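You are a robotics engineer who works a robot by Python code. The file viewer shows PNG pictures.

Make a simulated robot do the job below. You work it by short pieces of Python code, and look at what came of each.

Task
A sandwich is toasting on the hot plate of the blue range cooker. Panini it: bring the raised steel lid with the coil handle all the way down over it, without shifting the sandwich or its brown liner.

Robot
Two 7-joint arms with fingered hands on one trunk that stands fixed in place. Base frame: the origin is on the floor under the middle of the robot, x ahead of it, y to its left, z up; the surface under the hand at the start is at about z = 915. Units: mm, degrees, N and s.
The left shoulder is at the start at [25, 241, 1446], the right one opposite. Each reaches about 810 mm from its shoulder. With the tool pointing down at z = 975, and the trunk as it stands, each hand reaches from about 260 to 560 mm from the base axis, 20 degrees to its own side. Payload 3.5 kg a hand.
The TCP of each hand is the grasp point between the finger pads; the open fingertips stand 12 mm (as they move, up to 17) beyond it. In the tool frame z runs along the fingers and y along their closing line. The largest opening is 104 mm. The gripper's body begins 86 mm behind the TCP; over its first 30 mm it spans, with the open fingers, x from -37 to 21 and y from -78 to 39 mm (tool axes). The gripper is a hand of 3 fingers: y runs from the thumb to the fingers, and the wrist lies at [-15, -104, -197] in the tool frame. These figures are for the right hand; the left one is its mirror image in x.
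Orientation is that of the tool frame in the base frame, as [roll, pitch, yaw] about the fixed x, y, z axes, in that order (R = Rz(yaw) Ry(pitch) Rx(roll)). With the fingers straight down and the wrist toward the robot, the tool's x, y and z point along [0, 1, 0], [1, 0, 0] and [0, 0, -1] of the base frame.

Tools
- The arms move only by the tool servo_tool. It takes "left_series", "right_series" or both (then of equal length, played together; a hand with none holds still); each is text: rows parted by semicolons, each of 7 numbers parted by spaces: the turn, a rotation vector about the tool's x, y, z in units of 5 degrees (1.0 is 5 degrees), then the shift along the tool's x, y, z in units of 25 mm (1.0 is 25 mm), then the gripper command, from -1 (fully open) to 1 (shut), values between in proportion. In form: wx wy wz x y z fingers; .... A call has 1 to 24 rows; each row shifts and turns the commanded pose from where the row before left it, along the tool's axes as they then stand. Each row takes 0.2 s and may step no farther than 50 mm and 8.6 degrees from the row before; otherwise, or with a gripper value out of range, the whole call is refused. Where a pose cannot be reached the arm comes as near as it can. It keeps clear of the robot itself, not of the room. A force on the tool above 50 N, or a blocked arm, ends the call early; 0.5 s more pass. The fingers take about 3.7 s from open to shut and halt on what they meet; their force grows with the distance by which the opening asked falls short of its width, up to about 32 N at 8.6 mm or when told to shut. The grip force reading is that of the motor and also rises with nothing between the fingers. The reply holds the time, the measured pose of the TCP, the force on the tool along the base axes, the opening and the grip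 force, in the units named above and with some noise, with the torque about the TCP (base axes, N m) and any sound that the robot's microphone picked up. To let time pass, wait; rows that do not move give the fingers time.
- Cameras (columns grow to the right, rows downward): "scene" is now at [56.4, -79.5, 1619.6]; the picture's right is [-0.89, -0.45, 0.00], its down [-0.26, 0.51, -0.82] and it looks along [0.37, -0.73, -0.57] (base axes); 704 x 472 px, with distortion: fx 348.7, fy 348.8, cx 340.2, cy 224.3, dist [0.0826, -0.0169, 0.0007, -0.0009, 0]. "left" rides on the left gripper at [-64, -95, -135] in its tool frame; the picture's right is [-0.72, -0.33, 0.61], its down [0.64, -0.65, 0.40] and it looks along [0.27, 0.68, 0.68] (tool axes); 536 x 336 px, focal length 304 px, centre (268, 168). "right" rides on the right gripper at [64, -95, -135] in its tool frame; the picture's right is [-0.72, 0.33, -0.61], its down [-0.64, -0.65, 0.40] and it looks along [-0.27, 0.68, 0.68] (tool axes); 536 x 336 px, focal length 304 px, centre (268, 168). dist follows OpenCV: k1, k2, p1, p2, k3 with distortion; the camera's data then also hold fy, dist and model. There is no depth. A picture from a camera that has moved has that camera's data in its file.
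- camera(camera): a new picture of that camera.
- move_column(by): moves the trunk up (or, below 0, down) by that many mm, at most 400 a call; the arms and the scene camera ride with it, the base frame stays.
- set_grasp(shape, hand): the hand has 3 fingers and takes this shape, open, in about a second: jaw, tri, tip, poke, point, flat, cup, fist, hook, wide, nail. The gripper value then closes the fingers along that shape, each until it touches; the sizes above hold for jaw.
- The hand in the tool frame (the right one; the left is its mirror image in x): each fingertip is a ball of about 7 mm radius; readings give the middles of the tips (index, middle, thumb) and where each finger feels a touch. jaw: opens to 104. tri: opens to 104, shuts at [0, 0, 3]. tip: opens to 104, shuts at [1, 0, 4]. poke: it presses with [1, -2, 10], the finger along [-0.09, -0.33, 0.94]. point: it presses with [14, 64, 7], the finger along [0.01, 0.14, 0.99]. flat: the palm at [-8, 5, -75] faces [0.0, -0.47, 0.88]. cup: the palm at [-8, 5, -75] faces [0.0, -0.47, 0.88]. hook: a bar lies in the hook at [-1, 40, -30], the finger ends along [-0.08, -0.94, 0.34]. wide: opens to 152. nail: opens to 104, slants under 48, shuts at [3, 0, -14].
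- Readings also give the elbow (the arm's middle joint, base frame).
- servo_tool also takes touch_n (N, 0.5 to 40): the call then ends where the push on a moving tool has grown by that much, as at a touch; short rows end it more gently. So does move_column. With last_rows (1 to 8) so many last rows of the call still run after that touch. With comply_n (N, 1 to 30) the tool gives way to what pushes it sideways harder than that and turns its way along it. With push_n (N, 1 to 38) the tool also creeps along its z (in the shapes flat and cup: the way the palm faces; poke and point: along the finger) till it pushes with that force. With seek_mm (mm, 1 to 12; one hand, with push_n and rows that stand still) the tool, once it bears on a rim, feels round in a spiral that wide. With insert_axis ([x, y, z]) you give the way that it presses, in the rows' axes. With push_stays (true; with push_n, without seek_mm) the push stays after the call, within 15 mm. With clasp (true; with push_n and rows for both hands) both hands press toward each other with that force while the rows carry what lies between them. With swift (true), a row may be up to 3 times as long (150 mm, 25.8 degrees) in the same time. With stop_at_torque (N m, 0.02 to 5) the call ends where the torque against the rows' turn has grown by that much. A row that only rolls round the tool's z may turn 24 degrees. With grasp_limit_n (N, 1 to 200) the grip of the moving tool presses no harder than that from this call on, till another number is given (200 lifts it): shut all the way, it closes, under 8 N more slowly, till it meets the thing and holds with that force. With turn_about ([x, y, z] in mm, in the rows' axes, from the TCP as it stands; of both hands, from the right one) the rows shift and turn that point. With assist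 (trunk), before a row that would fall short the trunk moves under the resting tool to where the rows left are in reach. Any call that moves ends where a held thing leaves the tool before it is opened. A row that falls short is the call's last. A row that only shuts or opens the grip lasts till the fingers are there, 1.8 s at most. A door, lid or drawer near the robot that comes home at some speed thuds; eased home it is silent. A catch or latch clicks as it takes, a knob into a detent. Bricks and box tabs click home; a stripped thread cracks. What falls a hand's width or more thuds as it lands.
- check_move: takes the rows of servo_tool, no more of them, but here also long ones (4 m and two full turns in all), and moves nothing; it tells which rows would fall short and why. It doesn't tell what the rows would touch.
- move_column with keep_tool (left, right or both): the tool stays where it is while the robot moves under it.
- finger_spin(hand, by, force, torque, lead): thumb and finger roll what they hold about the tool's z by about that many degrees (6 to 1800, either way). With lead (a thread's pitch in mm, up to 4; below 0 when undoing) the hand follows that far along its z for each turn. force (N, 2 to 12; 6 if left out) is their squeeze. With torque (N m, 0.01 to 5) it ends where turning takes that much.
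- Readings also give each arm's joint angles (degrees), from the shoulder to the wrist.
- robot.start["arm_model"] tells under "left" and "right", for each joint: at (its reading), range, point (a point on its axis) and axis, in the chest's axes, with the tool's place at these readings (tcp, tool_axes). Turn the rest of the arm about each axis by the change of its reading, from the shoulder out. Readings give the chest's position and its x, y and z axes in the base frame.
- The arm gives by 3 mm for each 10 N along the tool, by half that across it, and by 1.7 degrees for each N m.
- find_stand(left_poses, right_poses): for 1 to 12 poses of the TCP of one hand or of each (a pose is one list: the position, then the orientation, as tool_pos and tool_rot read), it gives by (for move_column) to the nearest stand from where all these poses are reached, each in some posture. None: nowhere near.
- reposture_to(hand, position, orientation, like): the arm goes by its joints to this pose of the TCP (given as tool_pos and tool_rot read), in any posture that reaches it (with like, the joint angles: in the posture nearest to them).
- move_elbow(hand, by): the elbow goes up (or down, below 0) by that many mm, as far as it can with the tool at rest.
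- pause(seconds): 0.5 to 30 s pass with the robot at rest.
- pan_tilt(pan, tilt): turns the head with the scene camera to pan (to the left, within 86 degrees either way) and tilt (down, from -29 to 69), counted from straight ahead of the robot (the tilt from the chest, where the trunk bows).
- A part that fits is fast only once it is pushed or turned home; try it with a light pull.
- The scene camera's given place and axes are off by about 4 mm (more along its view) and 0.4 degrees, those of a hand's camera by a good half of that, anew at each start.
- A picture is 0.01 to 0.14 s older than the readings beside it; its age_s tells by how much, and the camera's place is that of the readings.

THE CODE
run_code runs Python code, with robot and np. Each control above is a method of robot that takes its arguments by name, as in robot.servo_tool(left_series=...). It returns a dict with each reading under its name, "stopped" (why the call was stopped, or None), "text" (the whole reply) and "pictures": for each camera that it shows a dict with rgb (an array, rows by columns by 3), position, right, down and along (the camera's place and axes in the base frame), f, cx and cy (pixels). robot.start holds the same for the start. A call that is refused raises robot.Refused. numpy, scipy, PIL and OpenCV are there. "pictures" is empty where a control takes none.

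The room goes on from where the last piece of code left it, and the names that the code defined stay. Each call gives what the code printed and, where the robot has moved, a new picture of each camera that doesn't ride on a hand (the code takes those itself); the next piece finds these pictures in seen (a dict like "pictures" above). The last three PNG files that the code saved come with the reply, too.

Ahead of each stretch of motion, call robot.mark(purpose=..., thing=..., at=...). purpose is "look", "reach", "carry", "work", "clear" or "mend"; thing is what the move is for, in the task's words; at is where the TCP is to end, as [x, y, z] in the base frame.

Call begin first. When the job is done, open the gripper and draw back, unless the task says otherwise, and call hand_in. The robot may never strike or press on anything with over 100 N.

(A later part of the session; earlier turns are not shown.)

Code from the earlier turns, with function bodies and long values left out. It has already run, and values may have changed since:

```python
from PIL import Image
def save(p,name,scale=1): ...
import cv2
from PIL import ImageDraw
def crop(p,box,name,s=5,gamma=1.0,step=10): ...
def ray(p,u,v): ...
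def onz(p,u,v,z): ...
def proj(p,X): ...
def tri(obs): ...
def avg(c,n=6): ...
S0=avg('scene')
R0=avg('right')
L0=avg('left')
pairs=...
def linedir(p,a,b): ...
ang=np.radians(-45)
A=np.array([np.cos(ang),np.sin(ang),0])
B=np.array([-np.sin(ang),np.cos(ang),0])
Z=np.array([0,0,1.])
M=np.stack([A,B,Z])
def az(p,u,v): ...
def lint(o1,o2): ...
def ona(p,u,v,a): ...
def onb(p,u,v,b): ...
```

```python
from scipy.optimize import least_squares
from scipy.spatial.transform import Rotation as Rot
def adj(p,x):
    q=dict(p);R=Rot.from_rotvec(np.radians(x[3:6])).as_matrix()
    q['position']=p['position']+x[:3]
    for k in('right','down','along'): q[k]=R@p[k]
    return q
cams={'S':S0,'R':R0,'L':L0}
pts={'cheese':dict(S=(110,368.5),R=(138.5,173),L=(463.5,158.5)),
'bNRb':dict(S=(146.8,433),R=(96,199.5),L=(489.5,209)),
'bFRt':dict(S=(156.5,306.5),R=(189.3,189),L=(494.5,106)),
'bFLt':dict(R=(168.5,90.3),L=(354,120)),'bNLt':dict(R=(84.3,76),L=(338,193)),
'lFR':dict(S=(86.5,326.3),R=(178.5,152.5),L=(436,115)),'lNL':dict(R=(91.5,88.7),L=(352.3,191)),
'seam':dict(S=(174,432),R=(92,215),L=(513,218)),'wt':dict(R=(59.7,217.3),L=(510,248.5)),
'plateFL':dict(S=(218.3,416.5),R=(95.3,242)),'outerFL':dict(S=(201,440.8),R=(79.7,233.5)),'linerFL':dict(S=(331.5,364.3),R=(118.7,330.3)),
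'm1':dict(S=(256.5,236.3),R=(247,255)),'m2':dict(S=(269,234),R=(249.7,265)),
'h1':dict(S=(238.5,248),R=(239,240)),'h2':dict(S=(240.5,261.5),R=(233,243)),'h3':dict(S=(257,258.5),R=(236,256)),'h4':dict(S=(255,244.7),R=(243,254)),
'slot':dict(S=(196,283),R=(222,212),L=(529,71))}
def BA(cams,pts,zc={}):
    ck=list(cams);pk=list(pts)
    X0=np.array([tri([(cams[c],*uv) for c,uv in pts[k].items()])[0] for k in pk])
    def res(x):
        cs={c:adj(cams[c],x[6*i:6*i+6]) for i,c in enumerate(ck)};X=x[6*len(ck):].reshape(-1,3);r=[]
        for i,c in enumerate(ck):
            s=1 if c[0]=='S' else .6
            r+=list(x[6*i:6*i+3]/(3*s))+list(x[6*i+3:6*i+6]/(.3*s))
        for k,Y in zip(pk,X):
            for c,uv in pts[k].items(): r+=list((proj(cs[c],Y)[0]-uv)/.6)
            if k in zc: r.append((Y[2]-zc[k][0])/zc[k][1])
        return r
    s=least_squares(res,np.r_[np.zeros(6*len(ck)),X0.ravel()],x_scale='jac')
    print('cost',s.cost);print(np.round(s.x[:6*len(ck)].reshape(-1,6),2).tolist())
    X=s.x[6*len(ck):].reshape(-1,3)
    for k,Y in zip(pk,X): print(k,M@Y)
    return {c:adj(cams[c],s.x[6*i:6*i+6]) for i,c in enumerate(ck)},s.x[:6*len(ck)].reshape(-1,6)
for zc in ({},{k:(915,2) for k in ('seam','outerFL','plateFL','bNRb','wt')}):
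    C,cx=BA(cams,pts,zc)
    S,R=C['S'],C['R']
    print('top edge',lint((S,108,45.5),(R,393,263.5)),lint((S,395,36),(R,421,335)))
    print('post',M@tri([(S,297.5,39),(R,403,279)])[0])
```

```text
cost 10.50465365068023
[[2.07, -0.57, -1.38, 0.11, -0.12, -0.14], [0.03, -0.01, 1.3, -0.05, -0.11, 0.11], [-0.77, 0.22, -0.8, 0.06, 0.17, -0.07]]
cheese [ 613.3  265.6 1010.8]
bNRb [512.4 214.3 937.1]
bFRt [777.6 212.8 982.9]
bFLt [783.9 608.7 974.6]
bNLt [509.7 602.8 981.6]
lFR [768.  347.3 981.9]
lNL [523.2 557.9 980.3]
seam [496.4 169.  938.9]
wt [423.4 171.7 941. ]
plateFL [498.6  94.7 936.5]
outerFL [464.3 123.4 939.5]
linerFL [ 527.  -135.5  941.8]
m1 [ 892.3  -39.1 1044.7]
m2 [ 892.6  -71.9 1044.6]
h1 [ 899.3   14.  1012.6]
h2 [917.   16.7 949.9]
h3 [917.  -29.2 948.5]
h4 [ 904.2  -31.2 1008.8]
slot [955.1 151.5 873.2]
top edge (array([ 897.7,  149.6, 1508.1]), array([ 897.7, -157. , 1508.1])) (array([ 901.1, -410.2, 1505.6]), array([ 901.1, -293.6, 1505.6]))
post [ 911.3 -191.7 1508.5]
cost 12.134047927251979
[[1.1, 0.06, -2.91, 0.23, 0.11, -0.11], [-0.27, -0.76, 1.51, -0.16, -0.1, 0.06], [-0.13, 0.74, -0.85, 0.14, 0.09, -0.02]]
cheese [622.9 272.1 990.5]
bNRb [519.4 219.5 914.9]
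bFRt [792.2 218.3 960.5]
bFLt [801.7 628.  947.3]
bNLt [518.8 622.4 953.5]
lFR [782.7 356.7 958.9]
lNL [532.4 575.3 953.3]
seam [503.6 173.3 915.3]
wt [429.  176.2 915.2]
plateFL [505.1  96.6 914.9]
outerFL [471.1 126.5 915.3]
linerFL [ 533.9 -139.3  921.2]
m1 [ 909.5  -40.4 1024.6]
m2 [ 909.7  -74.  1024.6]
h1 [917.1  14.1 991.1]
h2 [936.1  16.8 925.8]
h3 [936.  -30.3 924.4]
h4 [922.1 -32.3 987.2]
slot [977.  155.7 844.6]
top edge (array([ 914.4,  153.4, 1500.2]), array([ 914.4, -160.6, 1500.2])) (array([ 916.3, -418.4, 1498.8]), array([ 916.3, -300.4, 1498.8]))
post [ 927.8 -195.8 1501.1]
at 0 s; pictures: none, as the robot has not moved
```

```python
pts.pop('slot')
zc={k:(915,2) for k in ('seam','outerFL','plateFL','bNRb','wt','linerFL')}
C,cx=BA(cams,pts,zc);S,R=C['S'],C['R']
print('top edge',lint((S,108,45.5),(R,393,263.5)),lint((S,395,36),(R,421,335)))
print('top rope',lint((S,300,53.5),(R,384,270)),lint((S,340,51.7),(R,406,328)))
for a in(920,935,950): print(a,ona(S,228,24,a),ona(S,296,22,a),ona(S,263,16.5,a),ona(S,263,30,a))
print('base line',M@onz(S,188,271,915),M@onz(S,375,235,915),M@onz(S,183,278,915))
print('wall',M@onz(S,0,290,915),M@onz(S,180,259,915))
print('plate',[M@onz(S,*a,915) for a in [(218.3,416.5),(372,258),(418,330),(201,440.5),(250,461)]])
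print('lid bottom corners',ona(S,185,259,912),ona(S,380,220,912), ona(S,381,200,912))
for b in(-425,-440): print('neighbour',onb(S,382.3,220.7,b),onb(S,383,238,b),onb(S,435,291,b),onb(S,425,300,b))
print('left side',[onb(S,*q,152) for q in [(108,45.5),(185,259),(171,226),(150,170),(125,100)]])
AM=robot.start['arm_model']['right']
def fk(q,chest=None):
    Rr=np.eye(3);t=np.zeros(3);ps=[]
    for i in range(7):
        p=np.array(AM['point'][i]);ax=np.array(AM['axis'][i]);ps.append(Rr@p+t)
        Ri=Rot.from_rotvec(ax/np.linalg.norm(ax)*np.radians(q[i]-AM['at'][i])).as_matrix()
        t=Rr@(p-Ri@p)+t;Rr=Rr@Ri
    cp=np.array(robot.start['chest position']) if chest is None else chest;ca=np.array(robot.start['chest axes']).T
    return ca@(Rr@np.array(AM['tcp'])+t)+cp,ca@Rr@np.array(AM['tool_axes']).T,np.array(ps)@ca.T+cp
print(fk(robot.start['right_joint angles']))
crop(S0,(365,170,505,310),'a.png',8,0.6)
crop(S0,(95,30,215,290),'b.png',5,0.6)
```

```text
cost 12.162270738472087
[[0.82, -0.4, -3.47, 0.29, 0.07, -0.12], [-0.18, -0.71, 1.61, -0.17, -0.09, 0.06], [-0.11, 0.86, -0.81, 0.14, 0.09, -0.03]]
cheese [623.1 272.3 990. ]
bNRb [519.3 219.8 914.8]
bFRt [792.5 218.6 959.8]
bFLt [801.9 628.4 946.8]
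bNLt [519.  622.9 952.9]
lFR [782.9 357.  958.4]
lNL [532.6 575.8 952.7]
seam [503.5 173.5 915.2]
wt [428.9 176.4 915.1]
plateFL [504.9  96.9 914.8]
outerFL [470.9 126.8 915.2]
linerFL [ 536.2 -139.7  915.5]
m1 [ 910.9  -40.3 1022.7]
m2 [ 911.2  -73.9 1022.6]
h1 [918.5  14.4 989.3]
h2 [937.5  17.1 923.8]
h3 [937.5 -30.1 922.3]
h4 [923.6 -32.1 985.2]
top edge (array([ 915.9,  153.2, 1499.5]), array([ 915.9, -160.7, 1499.5])) (array([ 919.7, -420.5, 1496.9]), array([ 919.7, -301.4, 1496.9]))
top rope (array([ 914. , -196.6, 1475.1]), array([ 914. , -169.5, 1475.1])) (array([ 915.2, -287.3, 1473.8]), array([ 915.2, -285.9, 1473.8]))
920 [ 920.   -59.8 1530.5] [ 920.  -194.  1531.2] [ 920.  -128.6 1541.7] [ 920.  -125.3 1519.1]
935 [ 935.   -60.6 1528.9] [ 935.  -197.3 1529.6] [ 935.  -130.6 1540.4] [ 935.  -127.3 1517.4]
950 [ 950.   -61.4 1527.3] [ 950.  -200.5 1528.1] [ 950.  -132.7 1539. ] [ 950.  -129.3 1515.6]
base line [954.7 162.9 915. ] [ 941.4 -417.7  915. ] [928.8 175.2 915. ]
wall [1037.3  613.6  915. ] [1018.2  186.3  915. ]
plate [array([504.3,  96.4, 915. ]), array([ 836.8, -363.2,  915. ]), array([ 557.8, -366.4,  915. ]), array([471.7, 126.9, 915. ]), array([409.2,  46.7, 915. ])]
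lid bottom corners [912.  151.6 992.6] [ 912.  -417.3  995. ] [ 912.  -415.3 1068.5]
neighbour [ 911.2 -425.   991.2] [ 896.1 -425.   933.7] [ 598.4 -425.   988.6] [ 629.3 -425.   924.9]
neighbour [ 941.  -440.   968.3] [ 925.4 -440.   908.7] [ 616.8 -440.   965.5] [ 648.8 -440.   899.6]
left side [array([ 910.1,  152. , 1500.3]), array([914.1, 152. , 991. ]), array([ 886.7,  152. , 1118.4]), array([ 878. ,  152. , 1271.1]), array([ 884.9,  152. , 1413.3])]
(array([ 235.9, -334.7, 1714.9]), array([[-0.,  1.,  0.],
       [ 1.,  0.,  0.],
       [ 0.,  0., -1.]]), array([[  25.7, -172.9, 1446.7],
       [  25.7, -239.9, 1446.7],
       [   7.8, -298.8, 1513.1],
       [ -16.1, -422. , 1685.3],
       [  24.6, -413.5, 1769.1],
       [ 131.3, -349.9, 1912. ],
       [ 164.4, -349.9, 1868.1]]))
at 0 s; pictures: a.png, b.png
```

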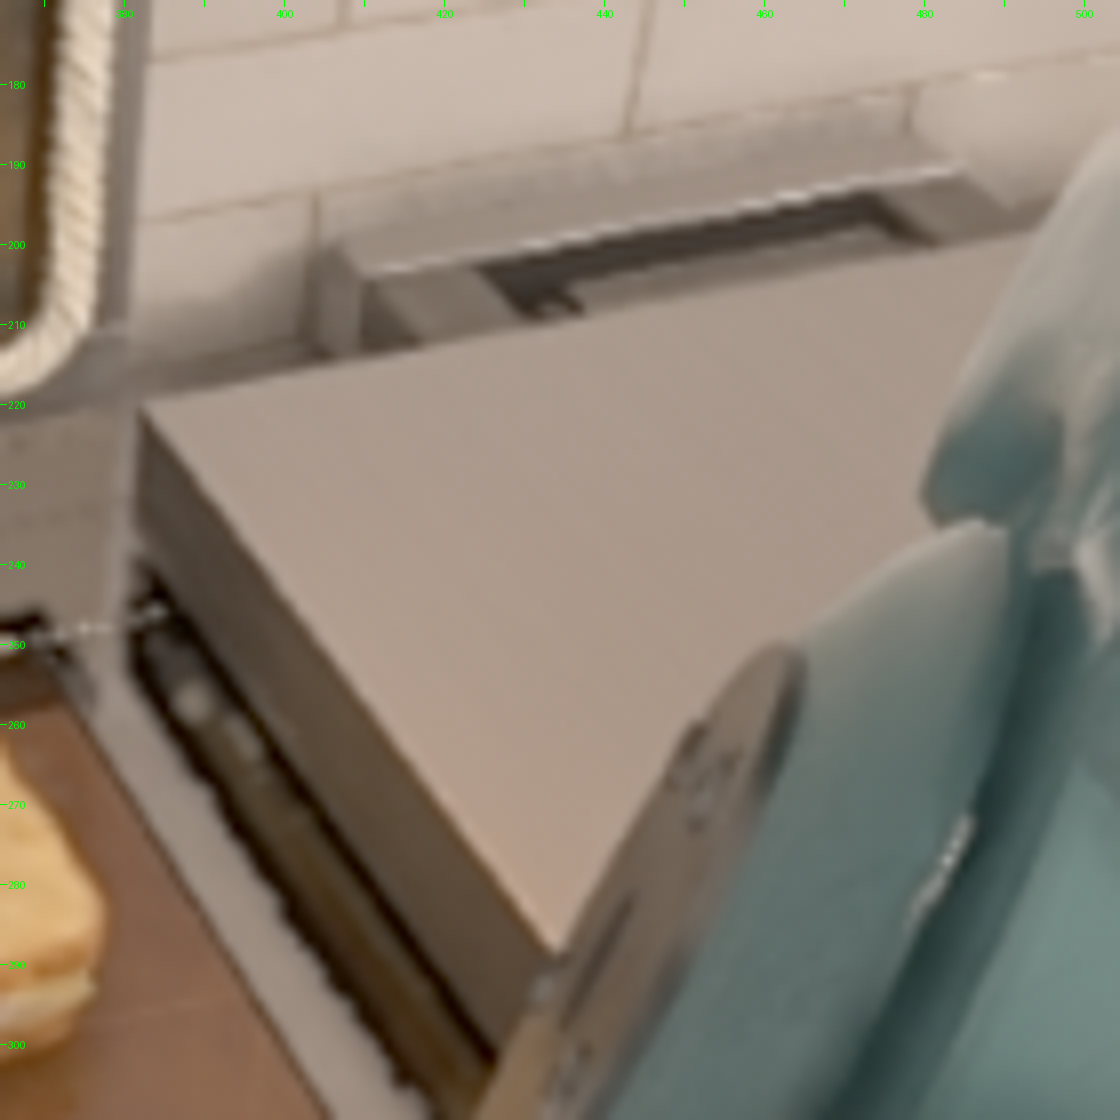

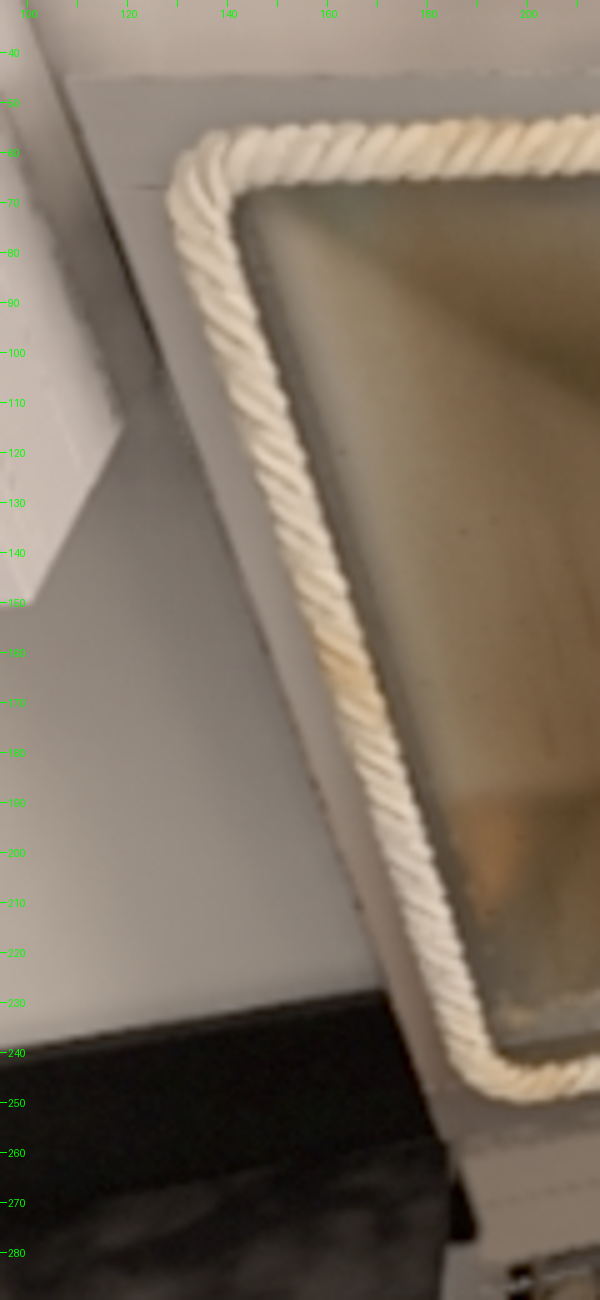

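```python
def W(a,b,z): return M.T@np.array([a,b,z],float)
def Rp(th,yaw=0):
    t=np.radians(th);z=np.cos(t)*A-np.sin(t)*Z;y=np.sin(t)*A+np.cos(t)*Z
    return np.stack([np.cross(y,z),y,z],1)@Rot.from_rotvec([0,np.radians(yaw),0]).as_matrix()
def rpy(R): return Rot.from_matrix(R).as_euler('xyz',degrees=True)
def pose(r): return np.array(r['right_tool_pos'],float),Rot.from_euler('xyz',r['right_tool_rot'],degrees=True).as_matrix()
def rows(p0,R0_,path):
    out=[];p,Rr=p0,R0_
    for q,Q,g in path:
        w=np.degrees(Rot.from_matrix(Rr.T@Q).as_rotvec())/5;s=Rr.T@(q-p)/25
        out.append(' '.join('%.4f'%v for v in [*w,*s,g]));p,Rr=q,Q
    return '; '.join(out)
H=np.array([950,963.]);bar=np.array([940,1528.]);bb=-129
def arc(phi,bar=bar,H=H):
    t=np.radians(phi);v=bar-H
    return H+np.array([np.cos(t)*v[0]-np.sin(t)*v[1],np.sin(t)*v[0]+np.cos(t)*v[1]])
p0,Q0=pose(robot.start)
for th0,th1 in((45,45),(50,40),(55,50)):
    g=W(bar[0],bb,bar[1]);Q=Rp(th0)
    path=[(g-110*Q[:,2],Q,0),(g+4*Q[:,2],Q,0)]
    for ph in np.linspace(0,90,16)[1:]:
        q=arc(ph);path.append((W(q[0],bb,q[1]),Rp(th0+(th1-th0)*ph/90),0))
    path.append((path[-1][0]-40*path[-1][1][:,2],path[-1][1],0))
    print(th0,th1,robot.check_move(right_series=rows(p0,Q0,path))['text'])
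```

```text
45 45 right hand would fall short: row 8, 9, 10, 11, 12, 13, 14, 15, 16, 17, 18 (row 8: joint 4, 5 at its end (1 is at the shoulder); short by 26.0 mm and 0.0 degrees; another posture of the arm reaches the last pose; with assist the robot looks for a place from which the rows are in reach)
right fingertips at the last pose, as now bent (base frame): [[194.0, -371.0, 1020.0], [183.0, -384.0, 1020.0], [131.0, -316.0, 938.0]]
50 40 right hand would fall short: row 8, 9, 10, 11, 12, 13, 14, 15, 16, 17, 18 (row 8: joint 4 at its end (1 is at the shoulder); short by 24.0 mm and 0.0 degrees; another posture of the arm reaches the last pose; with assist the robot looks for a place from which the rows are in reach)
right fingertips at the last pose, as now bent (base frame): [[190.0, -366.0, 1020.0], [179.0, -379.0, 1021.0], [132.0, -317.0, 931.0]]
55 50 right hand would fall short: row 8, 9, 10, 11, 12, 13, 14, 15, 16, 17, 18 (row 8: joint 4 at its end (1 is at the shoulder); short by 7.0 mm and 0.0 degrees; another posture of the arm reaches the last pose; with assist the robot looks for a place from which the rows are in reach)
right fingertips at the last pose, as now bent (base frame): [[198.0, -374.0, 1018.0], [187.0, -387.0, 1018.0], [130.0, -315.0, 944.0]]
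at 0 s; pictures: scene
```

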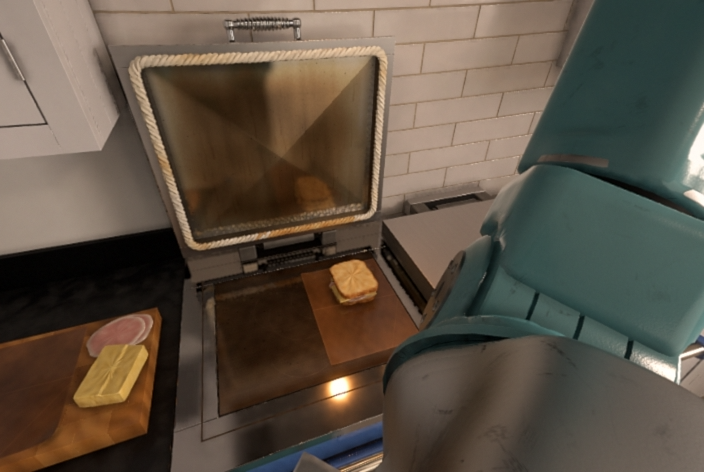

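```python
robot.mark(purpose='look',thing='overhang above the lid and its coil handle',at=list(map(float,p0)))
r=robot.pan_tilt(pan=-52,tilt=12)
print(r['text'])
S1=avg('scene');print({k:v for k,v in S1.items() if k!='rgb'})
crop(S1,(0,0,704,472),'a.png',2,0.7,20)
```

```text
t: 1.3
left_tool_pos: [346.4, -20.8, 1676.9]
left_tool_rot: [-180.0, 0.0, 90.1]
left_contact_force: [0.7, 0.5, 0.3]
left_moment: [0.01, -0.01, 0.0]
left_grip_width: 103.6
left_grip_force: 0.1
left_shape: jaw
left_fingertips: [[-5.9, 58.4, 3.2], [11.6, 59.3, 4.0], [0.6, -59.4, 2.2]]
left_joint angles: [148.0, -0.7, -78.5, 56.3, -78.6, 110.1, -118.8]
left_elbow: [182.7, 210.0, 1701.2]
right_tool_pos: [235.4, -335.9, 1715.0]
right_tool_rot: [179.9, -0.1, 90.0]
right_contact_force: [0.1, 1.4, -1.1]
right_moment: [0.01, -0.01, 0.03]
right_grip_width: 103.2
right_grip_force: 0.0
right_shape: jaw
right_fingertips: [[6.0, 58.0, 2.8], [-11.2, 58.7, 4.1], [0.6, -58.7, 2.2]]
right_joint angles: [15.9, 139.4, 40.5, 77.1, -46.6, 105.2, -159.7]
right_elbow: [-17.5, -420.8, 1684.8]
trunk travel left (down, up): [-541.0, 213.0]
chest position: [5.7, 0.6, 1447.0]
chest axes: [[0.9999, 0.0, -0.0135], [0.0, 1.0, 0.0], [0.0135, 0.0, 0.9999]]
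head pan, tilt: [-52.1, 12.1]
{'position': array([  74.4,  -74.5, 1656.9]), 'right': array([-0.8, -0.6,  0. ]), 'down': array([-0.1,  0.2, -1. ]), 'along': array([ 0.6, -0.8, -0.2]), 'f': 348.7, 'cx': 340.2, 'cy': 224.3, 'fy': 348.8, 'dist': array([ 0.1, -0. ,  0. , -0. ,  0. ]), 'model': 'radial', 'age_s': 0.129}
at 1 s; pictures: scene, a.png
```

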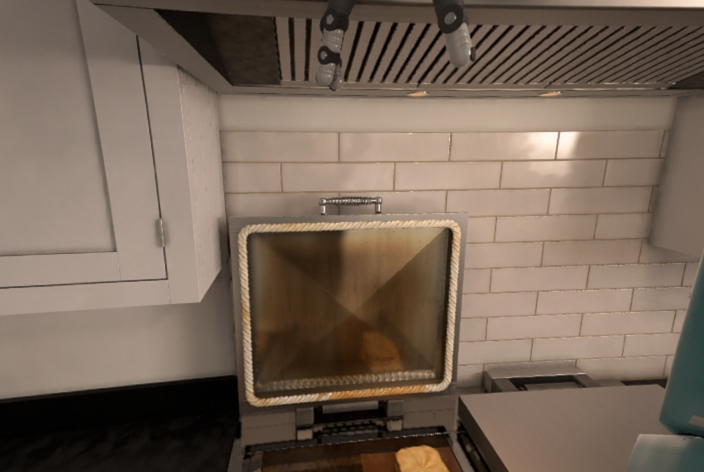

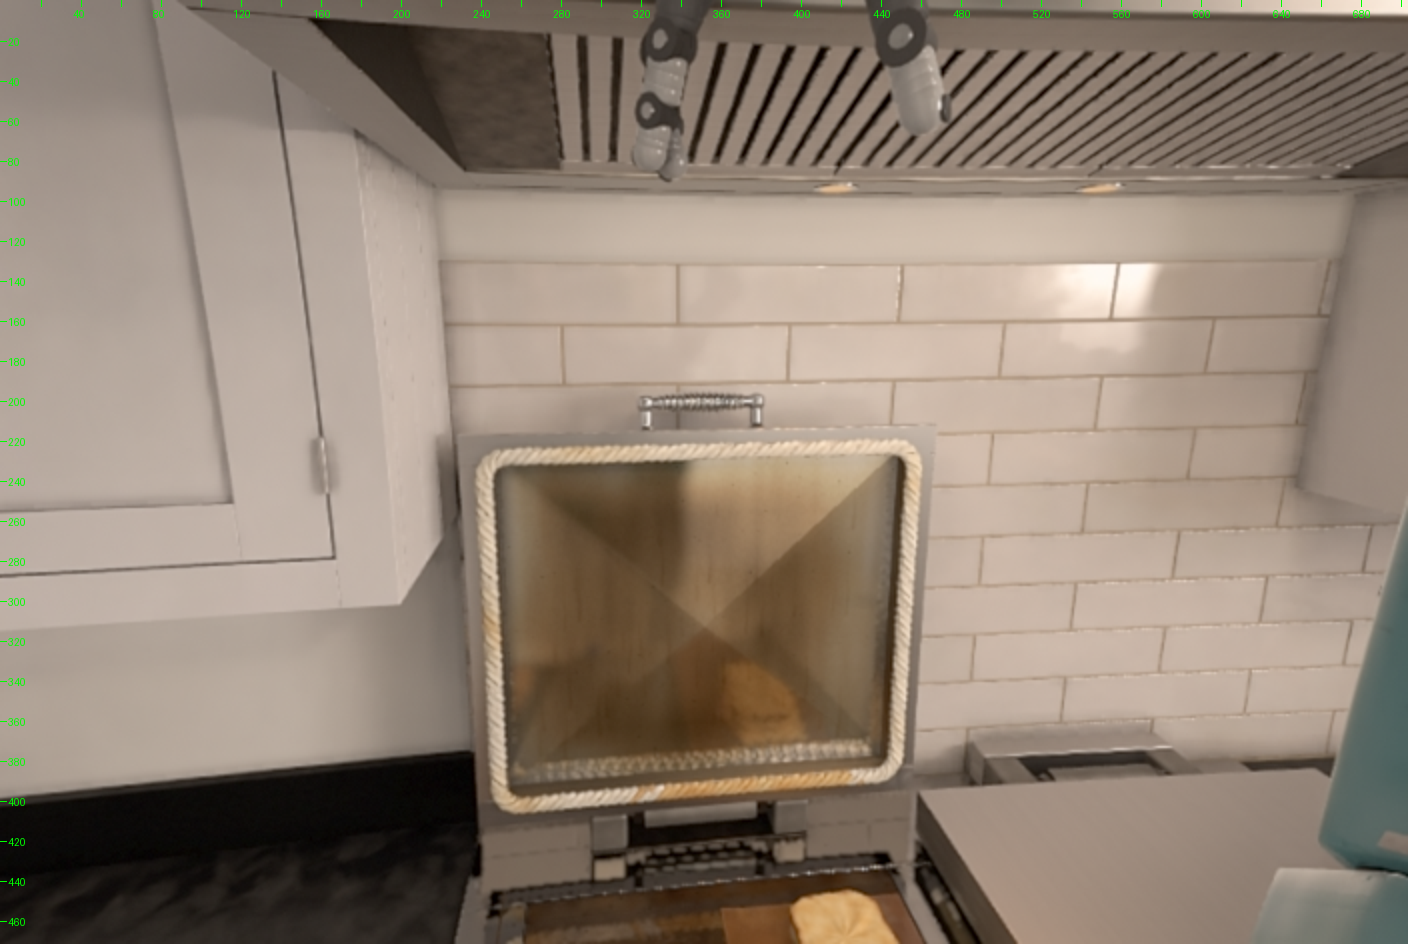

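```python
def transfer(pnew,pold,x):
    # carry camera-mount correction from one view to another
    Ro=np.stack([pold['right'],pold['down'],pold['along']],1);Rn=np.stack([pnew['right'],pnew['down'],pnew['along']],1)
    T=Rn@Ro.T
    return adj(pnew,np.r_[T@x[:3],T@x[3:]])
S1c=transfer(S1,S0,cx[0])
print('hood front',lint((S1c,500,3),(R,360,97)),lint((S1c,690,7),(R,320,0)))
print('hood back',ona(S1c,218,93,1035),ona(S1c,450,97,1035),ona(S1c,677,96,1035))
for z in (1780,1795): print([M@onz(S1c,*q,z) for q in [(93,4),(500,3),(690,7),(150,6),(218,93)]])
print('cab',[onb(S1c,*q,200) for q in [(199,301),(220,269)]])
print('handle',ona(S1c,323,201,940),ona(S1c,378,199.5,940))
rr=robot.check_move(right_series=rows(p0,Q0,path[:2]));print(rr.keys(),rr['text'])
print((fk(robot.start['right_joint angles'])[2])@M.T, M@p0)
crop(S1,(60,0,400,110),'a.png',4,0.6)
crop(S1,(300,180,400,240),'b.png',12,0.8)
```

```text
hood front (array([ 452.2, -190.1, 1780.1]), array([ 452.2,  -16.7, 1780.1])) (array([ 455.7, -380.3, 1779.7]), array([ 455.7,   60.6, 1779.7]))
hood back [1035.   178.2 1779.6] [1035.  -403.9 1779.7] [ 1035.  -1032.3  1777.4]
[array([ 506.6,  178.7, 1780. ]), array([ 451.9, -189.9, 1780. ]), array([ 456.5, -381.1, 1780. ]), array([ 500.2,  128.5, 1780. ]), array([1038.3,  178.9, 1780. ])]
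[array([ 554.1,  200. , 1795. ]), array([ 492.9, -212.6, 1795. ]), array([ 498. , -426.5, 1795. ]), array([ 546.9,  143.8, 1795. ]), array([1149.1,  200.1, 1795. ])]
cab [array([ 801.6,  200. , 1351.4]), array([ 998.8,  200. , 1349.1])]
handle [ 940.   -62.  1529.1] [ 940.  -197.4 1530. ]
dict_keys(['stopped', 'text', 'every row is in reach', 'right fingertips at the last pose, as now bent (base frame)', 'pictures']) every row is in reach
right fingertips at the last pose, as now bent (base frame): [[614.0, -788.0, 1555.0], [603.0, -801.0, 1555.0], [541.0, -724.0, 1489.0]]
[[ 140.5 -104.1 1446.7]
 [ 187.8 -151.4 1446.7]
 [ 216.8 -205.7 1513.1]
 [ 287.  -309.8 1685.3]
 [ 309.7 -275.  1769.1]
 [ 340.3 -154.6 1912. ]
 [ 363.7 -131.2 1868.1]] [ 404.   -70.9 1715. ]
at 1 s; pictures: scene, a.png, b.png
```

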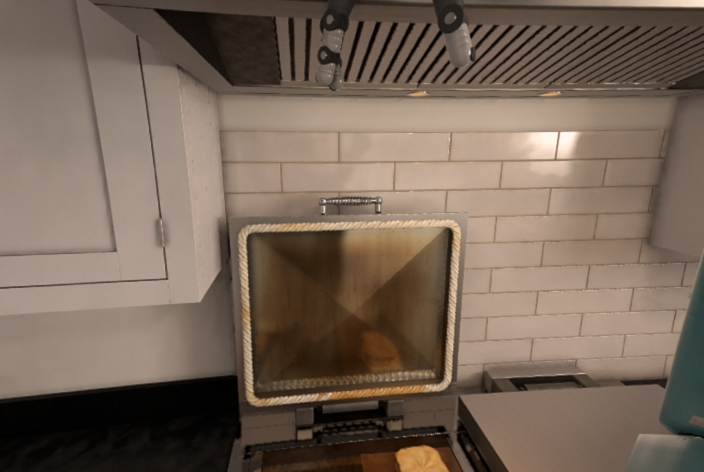

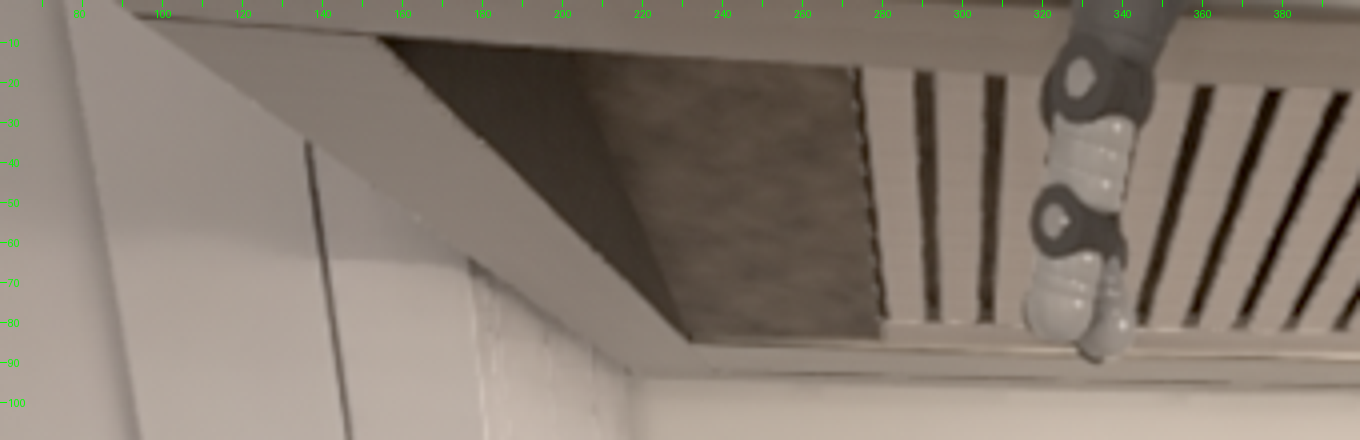

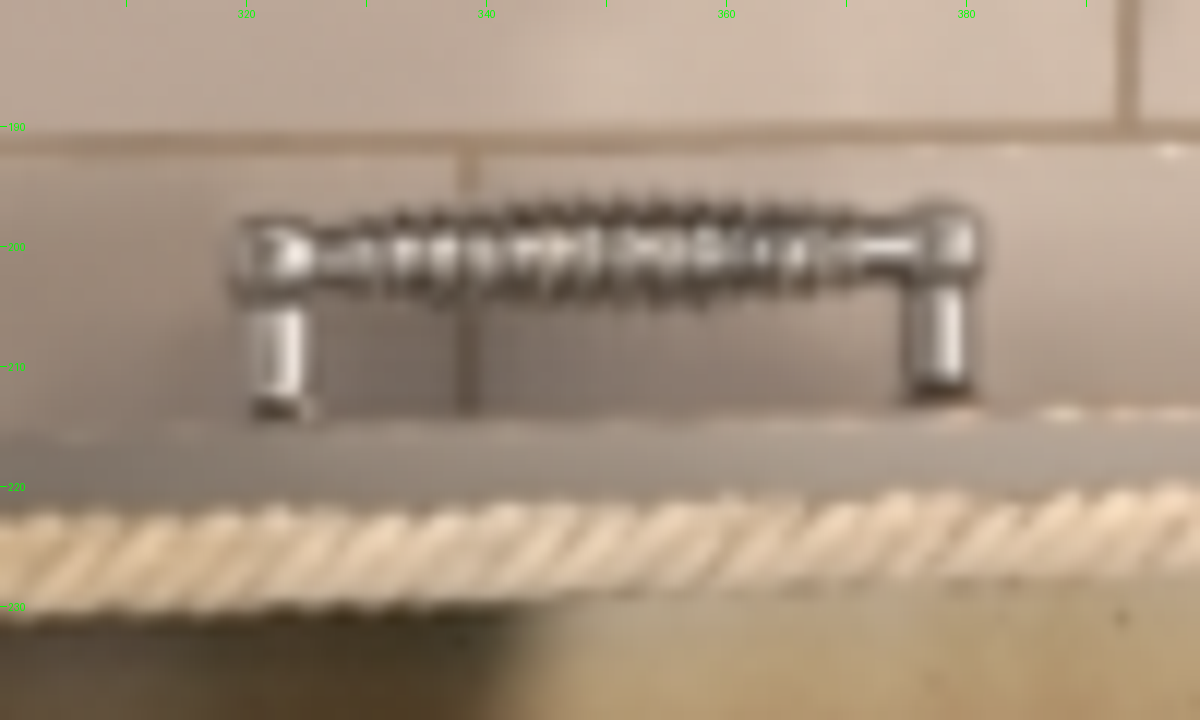

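```python
WR=np.array([-15,-104,-197.])
def Ry(th,psi): return Rot.from_euler('z',psi,degrees=True).as_matrix()@Rp(th)
def fromwrist(a,b,z,th,psi):
    Q=Ry(th,psi);return W(a,b,z)-Q@WR,Q
def chk(path,p=None,Q=None):
    t=robot.check_move(right_series=rows(p0 if p is None else p,Q0 if Q is None else Q,path))['text'];return t.split('\n')[0]
def thprof(ph,t0,tm,t1): 
    from scipy.interpolate import PchipInterpolator
    return float(PchipInterpolator([0,32,50,90],[t0,tm,tm,t1])(min(ph,90)))
for t0,tm,t1 in((50,30,50),(50,35,50),(50,25,45),(50,20,40)):
    ps=[]
    for ph in (0,20,30,37,44,51,58,66,75,83,90):
        q=arc(ph);ps.append([*map(float,W(q[0],bb,q[1])),*map(float,rpy(Rp(thprof(ph,t0,tm,t1))))])
    print((t0,tm,t1),robot.find_stand(right_poses=ps)['text'])
for way in ([(335,-155,1800,80,35),(370,-150,1690,60,18),(480,-146,1650,50,5),(620,-144,1650,50,0)],
            [(335,-165,1800,78,35),(370,-185,1670,55,18),(470,-185,1605,40,5),(610,-144,1620,42,0)]):
  for up,t0,tm,t1 in((150,50,30,50),(120,50,20,45)):
    path=[(*fromwrist(*w),0) for w in way]
    path.append((path[-1][0]-up*Z,path[-1][1],0))
    for ph in np.linspace(0,90,16):
        q=arc(ph);path.append((W(q[0],bb,q[1]-up),Rp(thprof(ph,t0,tm,t1)),0))
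    print(up,chk(path))
```

```text
(50, 30, 50) by: None
(50, 35, 50) by: None
(50, 25, 45) by: 100.0
(50, 20, 40) by: 100.0
150 right hand would fall short: row 7, 8, 9, 10, 11, 12, 13, 14, 15, 16, 17, 18, 19, 20, 21 (row 7: joint 5 at its end (1 is at the shoulder); short by 21.0 mm and 3.0 degrees; another posture of the arm reaches the last pose; with assist the robot looks for a place from which the rows are in reach)
120 right hand would fall short: row 7, 8, 9, 10, 11, 12, 13, 14, 15, 16, 17, 18, 19, 20, 21 (row 7: joint 5 at its end (1 is at the shoulder); short by 19.0 mm and 3.0 degrees; another posture of the arm reaches the last pose; with assist the robot looks for a place from which the rows are in reach)
150 right hand would fall short: row 5, 6, 7, 8, 9, 10, 11, 12, 13, 14, 15, 16, 17, 18, 19, 20, 21 (row 5: joint 5 at its end (1 is at the shoulder); short by 21.0 mm and 1.0 degrees; another posture of the arm reaches the last pose; with assist the robot looks for a place from which the rows are in reach)
120 right hand would fall short: row 7, 8, 9, 10, 11, 12, 13, 14, 15, 16, 17, 18, 19, 20, 21 (row 7: joint 5 at its end (1 is at the shoulder); short by 11.0 mm and 3.0 degrees; another posture of the arm reaches the last pose; with assist the robot looks for a place from which the rows are in reach)
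at 1 s; pictures: scene
```

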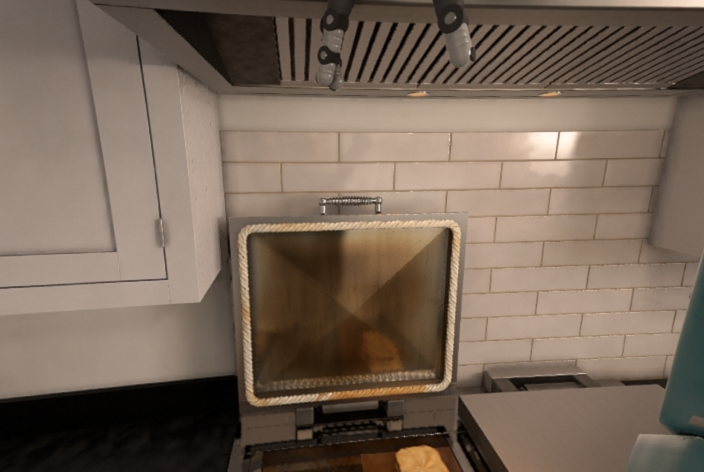

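```python
PT=np.array(AM['point']);AX=np.array(AM['axis']);AX/=np.linalg.norm(AX,axis=1)[:,None];AT=np.array(AM['at']);RG=np.array(AM['range'])
CP=np.array(robot.start['chest position']);CA=np.array(robot.start['chest axes']).T
TA=np.array(AM['tool_axes']).T;TC=np.array(AM['tcp'])
WR=TA.T@(PT[5]-TC);print(WR)
def rot(ax,d):
    t=np.radians(d);K=np.array([[0,-ax[2],ax[1]],[ax[2],0,-ax[0]],[-ax[1],ax[0],0]]);return np.eye(3)+np.sin(t)*K+(1-np.cos(t))*K@K
q4s=np.linspace(2,144,285);d4=np.array([np.linalg.norm(PT[3]+rot(AX[3],q-AT[3])@(PT[5]-PT[3])-PT[1]) for q in q4s]);im=d4.argmax()
print('reach',d4.max(),q4s[im],d4.min())
def sp1(ax,u,v):
    u=u-ax*(ax@u);v=v-ax*(ax@v);return np.degrees(np.arctan2(ax@np.cross(u,v),u@v))
def three(a1,a2,a3,Rm):
    u=a3;v=Rm@a3;c=a1@a2
    al=(c*(a2@u)-a1@v)/(c*c-1);be=(c*(a1@v)-a2@u)/(c*c-1);n=np.cross(a1,a2)
    g2=max((1-al*al-be*be-2*al*be*c)/(n@n),0);out=[]
    for s in(1,-1):
        z=al*a1+be*a2+s*np.sqrt(g2)*n;t2=sp1(a2,u,z);t1=sp1(a1,z,v)
        R3=(rot(a1,t1)@rot(a2,t2)).T@Rm;out.append(np.array([t1,t2,sp1(a3,a2,R3@a2)]))
    return out
wrap=lambda q:(q+180)%360-180
def ik(p,Q,sw,up=0):
    # sw: 0 = elbow toward -B (out to the right), + = up/forward
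    pc=CA.T@(p-CP-up*Z);Qc=CA.T@Q;w=pc+Qc@WR-PT[1];d=np.linalg.norm(w)
    if d>d4.max() or d<d4.min(): return None
    q4=np.interp(-d,-d4[im:],q4s[im:]);R4=rot(AX[3],q4-AT[3]);w0=PT[3]+R4@(PT[5]-PT[3])-PT[1];e0=PT[3]-PT[1]
    def fr(w,e):
        x=w/np.linalg.norm(w);y=e-x*(x@e);y/=np.linalg.norm(y);return np.stack([x,y,np.cross(x,y)],1)
    Rs=rot(w/d,-sw)@fr(w,CA.T@-B)@fr(w0,e0).T
    Rw=(Rs@R4).T@Qc@TA.T
    return [np.r_[wrap(s+AT[:3]),q4,wrap(t+AT[4:])] for s in three(*AX[:3],Rs) for t in three(*AX[4:],Rw)]
marg=lambda q:np.minimum(q-RG[:,0],RG[:,1]-q).min()
def show(p,Q,up,sws=range(-90,91,30)):
    for sw in sws:
        s=ik(p,Q,sw,up)
        if s is None: print('  none');return
        for k,q in enumerate(s):
            if marg(q)>-3: print('  ',sw,k,np.round(q).astype(int).tolist(),'elbow',M@fk(q,CP+up*Z)[2][3])
show(p0,Q0,0,[-20,0,20])
for ph in(0,20,40,55,70,90):
    q=arc(ph);print(ph);show(W(q[0],bb,q[1]),Rp(thprof(ph,50,20,45)),120,range(-60,61,30))
```

```text
[ -15.1 -104.4 -197.2]
reach 582.8756044827958 11.5 234.87495386898033
   -20 2 [8, 134, 56, 77, 125, -112, 26] elbow [ 319.5 -302.1 1674.3]
   -20 3 [8, 134, 56, 77, -55, 112, -154] elbow [ 319.5 -302.1 1674.3]
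   0 2 [19, 143, 32, 77, 138, -102, 17] elbow [ 268.1 -311.6 1691.1]
   0 3 [19, 143, 32, 77, -42, 102, -163] elbow [ 268.1 -311.6 1691.1]
0
   -60 0 [62, 53, -8, 52, 12, -43, 20] elbow [ 480.6 -197.7 1503.9]
   -30 0 [73, 65, -44, 52, 24, -39, 40] elbow [ 478.1 -234.4 1540.5]
   -30 1 [73, 65, -44, 52, -156, 39, -140] elbow [ 478.1 -234.4 1540.5]
   0 0 [103, 69, -99, 52, 35, -32, 60] elbow [ 474.1 -247.8 1590.4]
   0 1 [103, 69, -99, 52, -145, 32, -120] elbow [ 474.1 -247.8 1590.4]
   30 0 [127, 62, -149, 52, 42, -24, 82] elbow [ 469.8 -234.4 1640.4]
   30 1 [127, 62, -149, 52, -138, 24, -98] elbow [ 469.8 -234.4 1640.4]
   30 2 [-53, 118, 31, 52, 42, -24, 82] elbow [ 469.8 -234.3 1640.4]
   30 3 [-53, 118, 31, 52, -138, 24, -98] elbow [ 469.8 -234.3 1640.4]
   60 2 [-47, 131, -1, 52, 39, -15, 113] elbow [ 466.3 -197.7 1676.9]
   60 3 [-47, 131, -1, 52, -141, 15, -67] elbow [ 466.3 -197.7 1676.9]
20
   -60 0 [-1, 33, 32, 118, -21, -42, 43] elbow [ 326.8 -264.  1322.1]
   -60 1 [-1, 33, 32, 118, 159, 42, -137] elbow [ 326.8 -264.  1322.1]
   -30 0 [-17, 55, 26, 118, -29, -53, 76] elbow [ 349.9 -349.4 1404.4]
   -30 1 [-17, 55, 26, 118, 151, 53, -104] elbow [ 349.9 -349.4 1404.4]
   0 0 [-50, 77, 40, 118, -29, -67, 102] elbow [ 379.7 -380.7 1517.2]
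   0 1 [-50, 77, 40, 118, 151, 67, -78] elbow [ 379.7 -380.7 1517.2]
   0 2 [130, 103, -140, 118, -29, -67, 102] elbow [ 379.7 -380.7 1517.2]
   0 3 [130, 103, -140, 118, 151, 67, -78] elbow [ 379.7 -380.7 1517.2]
   30 2 [7, 105, -36, 118, -22, -78, 127] elbow [ 408.2 -349.4 1630.4]
   30 3 [7, 105, -36, 118, 158, 78, -53] elbow [ 408.2 -349.4 1630.4]
   60 2 [-22, 127, -26, 118, -12, -86, 153] elbow [ 427.8 -264.  1713.6]
40
   -60 0 [-31, 5, 26, 137, -75, -29, 84] elbow [ 118.5 -275.8 1299.3]
   -60 1 [-31, 5, 26, 137, 105, 29, -96] elbow [ 118.5 -275.8 1299.3]
   -30 0 [-41, 30, 15, 137, -74, -57, 95] elbow [ 193.1 -370.1 1357. ]
   -30 1 [-41, 30, 15, 137, 106, 57, -85] elbow [ 193.1 -370.1 1357. ]
   0 0 [-48, 57, 7, 137, -68, -84, 104] elbow [ 293.3 -404.6 1437.9]
   0 1 [-48, 57, 7, 137, 112, 84, -76] elbow [ 293.3 -404.6 1437.9]
   30 0 [-48, 83, -7, 137, -58, -110, 117] elbow [ 392.4 -370.1 1520.2]
   30 1 [-48, 83, -7, 137, 122, 110, -63] elbow [ 392.4 -370.1 1520.2]
55
   -60 0 [-45, -8, 14, 124, -130, -40, 134] elbow [  25.4 -267.9 1339. ]
   -60 1 [-45, -8, 14, 124, 50, 40, -46] elbow [  25.4 -267.9 1339. ]
   -30 0 [-48, 18, -1, 124, -107, -65, 118] elbow [ 112.  -356.3 1356.7]
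   -30 1 [-48, 18, -1, 124, 73, 65, -62] elbow [ 112.  -356.3 1356.7]
   0 0 [-43, 43, -20, 124, -93, -91, 113] elbow [ 229.8 -388.6 1382.9]
   0 1 [-43, 43, -20, 124, 87, 91, -67] elbow [ 229.8 -388.6 1382.9]
70
   -60 0 [-44, -11, 10, 98, -143, -55, 151] elbow [  16.8 -247.7 1335.8]
   -60 1 [-44, -11, 10, 98, 37, 55, -29] elbow [  16.8 -247.7 1335.8]
   -30 0 [-44, 11, -11, 98, -117, -73, 134] elbow [  90.2 -321.  1335.4]
   -30 1 [-44, 11, -11, 98, 63, 73, -46] elbow [  90.2 -321.  1335.4]
   0 0 [-35, 31, -35, 98, -97, -96, 127] elbow [ 190.4 -347.9 1336. ]
   0 1 [-35, 31, -35, 98, 83, 96, -53] elbow [ 190.4 -347.9 1336. ]
   0 2 [145, 149, 145, 98, -97, -96, 127] elbow [ 190.3 -347.8 1336. ]
   0 3 [145, 149, 145, 98, 83, 96, -53] elbow [ 190.3 -347.8 1336. ]
90
   -60 0 [-24, -8, 13, 51, -145, -61, 164] elbow [  94.  -196.9 1282.2]
   -60 1 [-24, -8, 13, 51, 35, 61, -16] elbow [  94.  -196.9 1282.2]
   -30 0 [-24, 5, -14, 51, -115, -71, 155] elbow [ 130.1 -233.  1280.7]
   -30 1 [-24, 5, -14, 51, 65, 71, -25] elbow [ 130.1 -233.  1280.7]
   0 0 [-18, 15, -43, 51, -87, -84, 153] elbow [ 179.4 -246.2 1279.1]
   0 1 [-18, 15, -43, 51, 93, 84, -27] elbow [ 179.4 -246.2 1279.1]
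   30 0 [-7, 22, -74, 51, -60, -97, 156] elbow [ 228.7 -233.  1277.8]
   30 1 [-7, 22, -74, 51, 120, 97, -24] elbow [ 228.7 -233.  1277.8]
   60 0 [7, 22, -106, 51, -31, -107, 166] elbow [ 264.8 -196.9 1277.2]
   60 1 [7, 22, -106, 51, 149, 107, -14] elbow [ 264.8 -196.9 1277.2]
at 1 s; pictures: none, as the robot has not moved
```

```python
def fs(ps): return robot.find_stand(right_poses=[[*map(float,p),*map(float,rpy(Q))] for p,Q in ps])['text']
for up in (0,100,130):
  for th in (35,45,55):
    print(up,th,[(a,fs([(W(a,bb,953-up),Rp(th))])) for a in (390,360,330)])
def spheres(q,up=0):
    p,Q,js=fk(q,CP+up*Z)
    loc=[([0,59,3],12),([0,-60,2],12),([0,55,-35],22),([0,20,-80],32),([-8,-45,-100],38),([-12,-65,-145],42),([64,-95,-135],30)]
    sp=[(p+Q@np.array(l),r) for l,r in loc]+[(js[5],52),((js[5]+js[3])/2,52),(js[3],60)]
    return np.array([M@c for c,r in sp]),np.array([r for c,r in sp]),p
def boxd(c,lo,hi): return np.linalg.norm(np.maximum(np.maximum(np.array(lo)-c,c-np.array(hi)),0),axis=1)
def clear(q,up=0):
    c,r,p=spheres(q,up)
    hood=(boxd(c,[450,-1040,1778],[1040,182,2600])-r).min()
    lid=(boxd(c,[900,-420,900],[1040,155,1545])-r).min()
    head=(np.linalg.norm(c-[15,10,1640+up],axis=1)-r-125).min()
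    left=(boxd(c,[100,110,1660+up],[320,300,1940+up])-r).min()
    return np.array([hood,lid,head,left]),M@p
q0=np.array(robot.start['right_joint angles'])
def seg(qa,qb,up=0,n=11,pr=True):
    o=[clear(qa+(qb-qa)*t,up) for t in np.linspace(0,1,n)]
    if pr:
        for c,p in o: print('   ',c,p)
    return o
for tgt,th,sw in(((800,bb,1560),45,-30),((700,bb,1450),30,-30)):
    q2=ik(W(*tgt),Rp(th),sw)[0];print(q2);seg(q0,q2)
```

```text
0 35 [(390, 'by: 0.0'), (360, 'by: 0.0'), (330, 'by: -100.0')]
0 45 [(390, 'by: 0.0'), (360, 'by: 0.0'), (330, 'by: 0.0')]
0 55 [(390, 'by: 0.0'), (360, 'by: 0.0'), (330, 'by: 0.0')]
100 35 [(390, 'by: -100.0'), (360, 'by: -100.0'), (330, 'by: -200.0')]
100 45 [(390, 'by: -100.0'), (360, 'by: -100.0'), (330, 'by: -100.0')]
100 55 [(390, 'by: -100.0'), (360, 'by: -100.0'), (330, 'by: -100.0')]
130 35 [(390, 'by: -200.0'), (360, 'by: -200.0'), (330, 'by: -200.0')]
130 45 [(390, 'by: -100.0'), (360, 'by: -100.0'), (330, 'by: -100.0')]
130 55 [(390, 'by: -100.0'), (360, 'by: -100.0'), (330, 'by: -100.0')]
[ 79.7  81.7 -41.6  94.2  28.9 -70.1  45.3]
    [  0.4 472.5 206.4 160.4] [ 403.5  -69.9 1714.9]
    [-31.6 467.3 238.5 175.2] [ 419.3  -39.9 1746.8]
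    [-32.  463.4 268.5 163.4] [ 439.4  -33.1 1802.8]
    [-42.7 454.9 308.4 200. ] [ 472.3  -58.8 1864.8]
    [-52.  425.8 328.4 285.6] [ 523.6 -112.9 1909.2]
    [-42.  387.3 345.8 370.7] [ 591.8 -177.7 1917.3]
    [-38.  298.2 360.2 402.7] [ 668.1 -229.8 1882.6]
    [-32.  238.7 371.3 395.2] [ 738.3 -250.6 1813.1]
    [ -7.6 174.2 378.9 377.4] [ 788.3 -234.3 1725.4]
    [ 59.2 111.8 382.7 351.1] [ 809.3 -188.5 1636.9]
    [100.5  66.3 382.8 318. ] [ 800.  -129.  1559.9]
[-21.3  63.   41.8 131.9  -5.2 -69.1  61.7]
    [  0.4 472.5 206.4 160.4] [ 403.5  -69.9 1714.9]
    [-32.  447.6 231.7 142. ] [ 423.6    1.3 1710.9]
    [-38.6 424.7 242.1  92.6] [ 436.2   55.2 1725.5]
    [-52.  405.1 276.8  88.7] [ 455.4   83.9 1752. ]
    [-30.  376.9 320.4 133.7] [ 491.    85.8 1776.6]
    [-12.  339.9 335.3 213.2] [ 543.3   65.  1783.5]
    [-12.  272.7 347.6 236.1] [ 603.7   29.7 1761.5]
    [ 49.3 255.4 351.  263.4] [ 658.8  -11.9 1708.6]
    [100.1 191.  351.2 283.1] [ 696.7  -53.6 1631.6]
    [160.6 169.  348.4 295.7] [ 710.8  -92.5 1541.7]
    [238.7 155.9 342.8 308.5] [ 700. -129. 1450.]
at 1 s; pictures: scene
```

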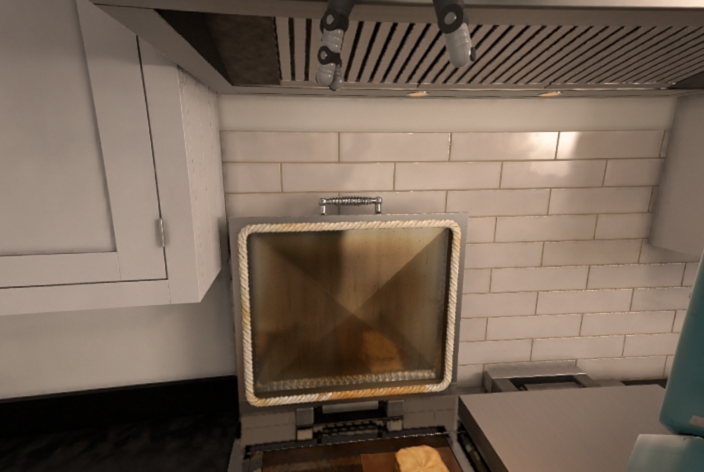

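```python
def wd(p,Q,up=0): return np.linalg.norm(CA.T@(p+Q@WR-CP-up*Z)-PT[1])
for z in (930,910,890,870,853):
    p=W(385,bb,z);print(z,round(wd(p,Rp(45))),fs([(p,Rp(45))]))
for th in (10,15,20,25,30,35):
    o=[]
    for ph in (44,51,58):
        q=arc(ph);p=W(q[0],bb,q[1]);o.append((round(wd(p,Rp(th))),round(wd(p,Rp(th),100)),fs([(p,Rp(th))])))
    print(th,o)
q=arc(51);mid=(W(q[0],bb,q[1]),Rp(20))
for th in (35,40,45,55):
    print(th,[(a,z,fs([mid,(W(a,bb,z),Rp(th))])) for a,z in ((385,953),(385,935),(370,953),(355,980),(340,1000))])
```

```text
930 451 by: 0.0
910 471 by: 0.0
890 491 by: -100.0
870 511 by: -100.0
853 528 by: -100.0
10 [(214, 294, 'by: 100.0'), (230, 322, 'by: 100.0'), (270, 367, 'by: 0.0')]
15 [(198, 275, 'by: 100.0'), (211, 303, 'by: 100.0'), (250, 348, 'by: 0.0')]
20 [(182, 257, 'by: 100.0'), (192, 283, 'by: 100.0'), (231, 329, 'by: 100.0')]
25 [(169, 240, 'by: 100.0'), (175, 265, 'by: 100.0'), (211, 309, 'by: 100.0')]
30 [(159, 225, 'by: 200.0'), (159, 246, 'by: 100.0'), (193, 290, 'by: 100.0')]
35 [(152, 211, 'by: 200.0'), (145, 229, 'by: 200.0'), (175, 271, 'by: 100.0')]
35 [(385, 953, 'by: None'), (385, 935, 'by: None'), (370, 953, 'by: None'), (355, 980, 'by: 100.0'), (340, 1000, 'by: 100.0')]
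40 [(385, 953, 'by: 100.0'), (385, 935, 'by: None'), (370, 953, 'by: 100.0'), (355, 980, 'by: 100.0'), (340, 1000, 'by: 100.0')]
45 [(385, 953, 'by: 100.0'), (385, 935, 'by: 100.0'), (370, 953, 'by: 100.0'), (355, 980, 'by: 100.0'), (340, 1000, 'by: 100.0')]
55 [(385, 953, 'by: 100.0'), (385, 935, 'by: 100.0'), (370, 953, 'by: 100.0'), (355, 980, 'by: 100.0'), (340, 1000, 'by: 100.0')]
at 1 s; pictures: scene
```

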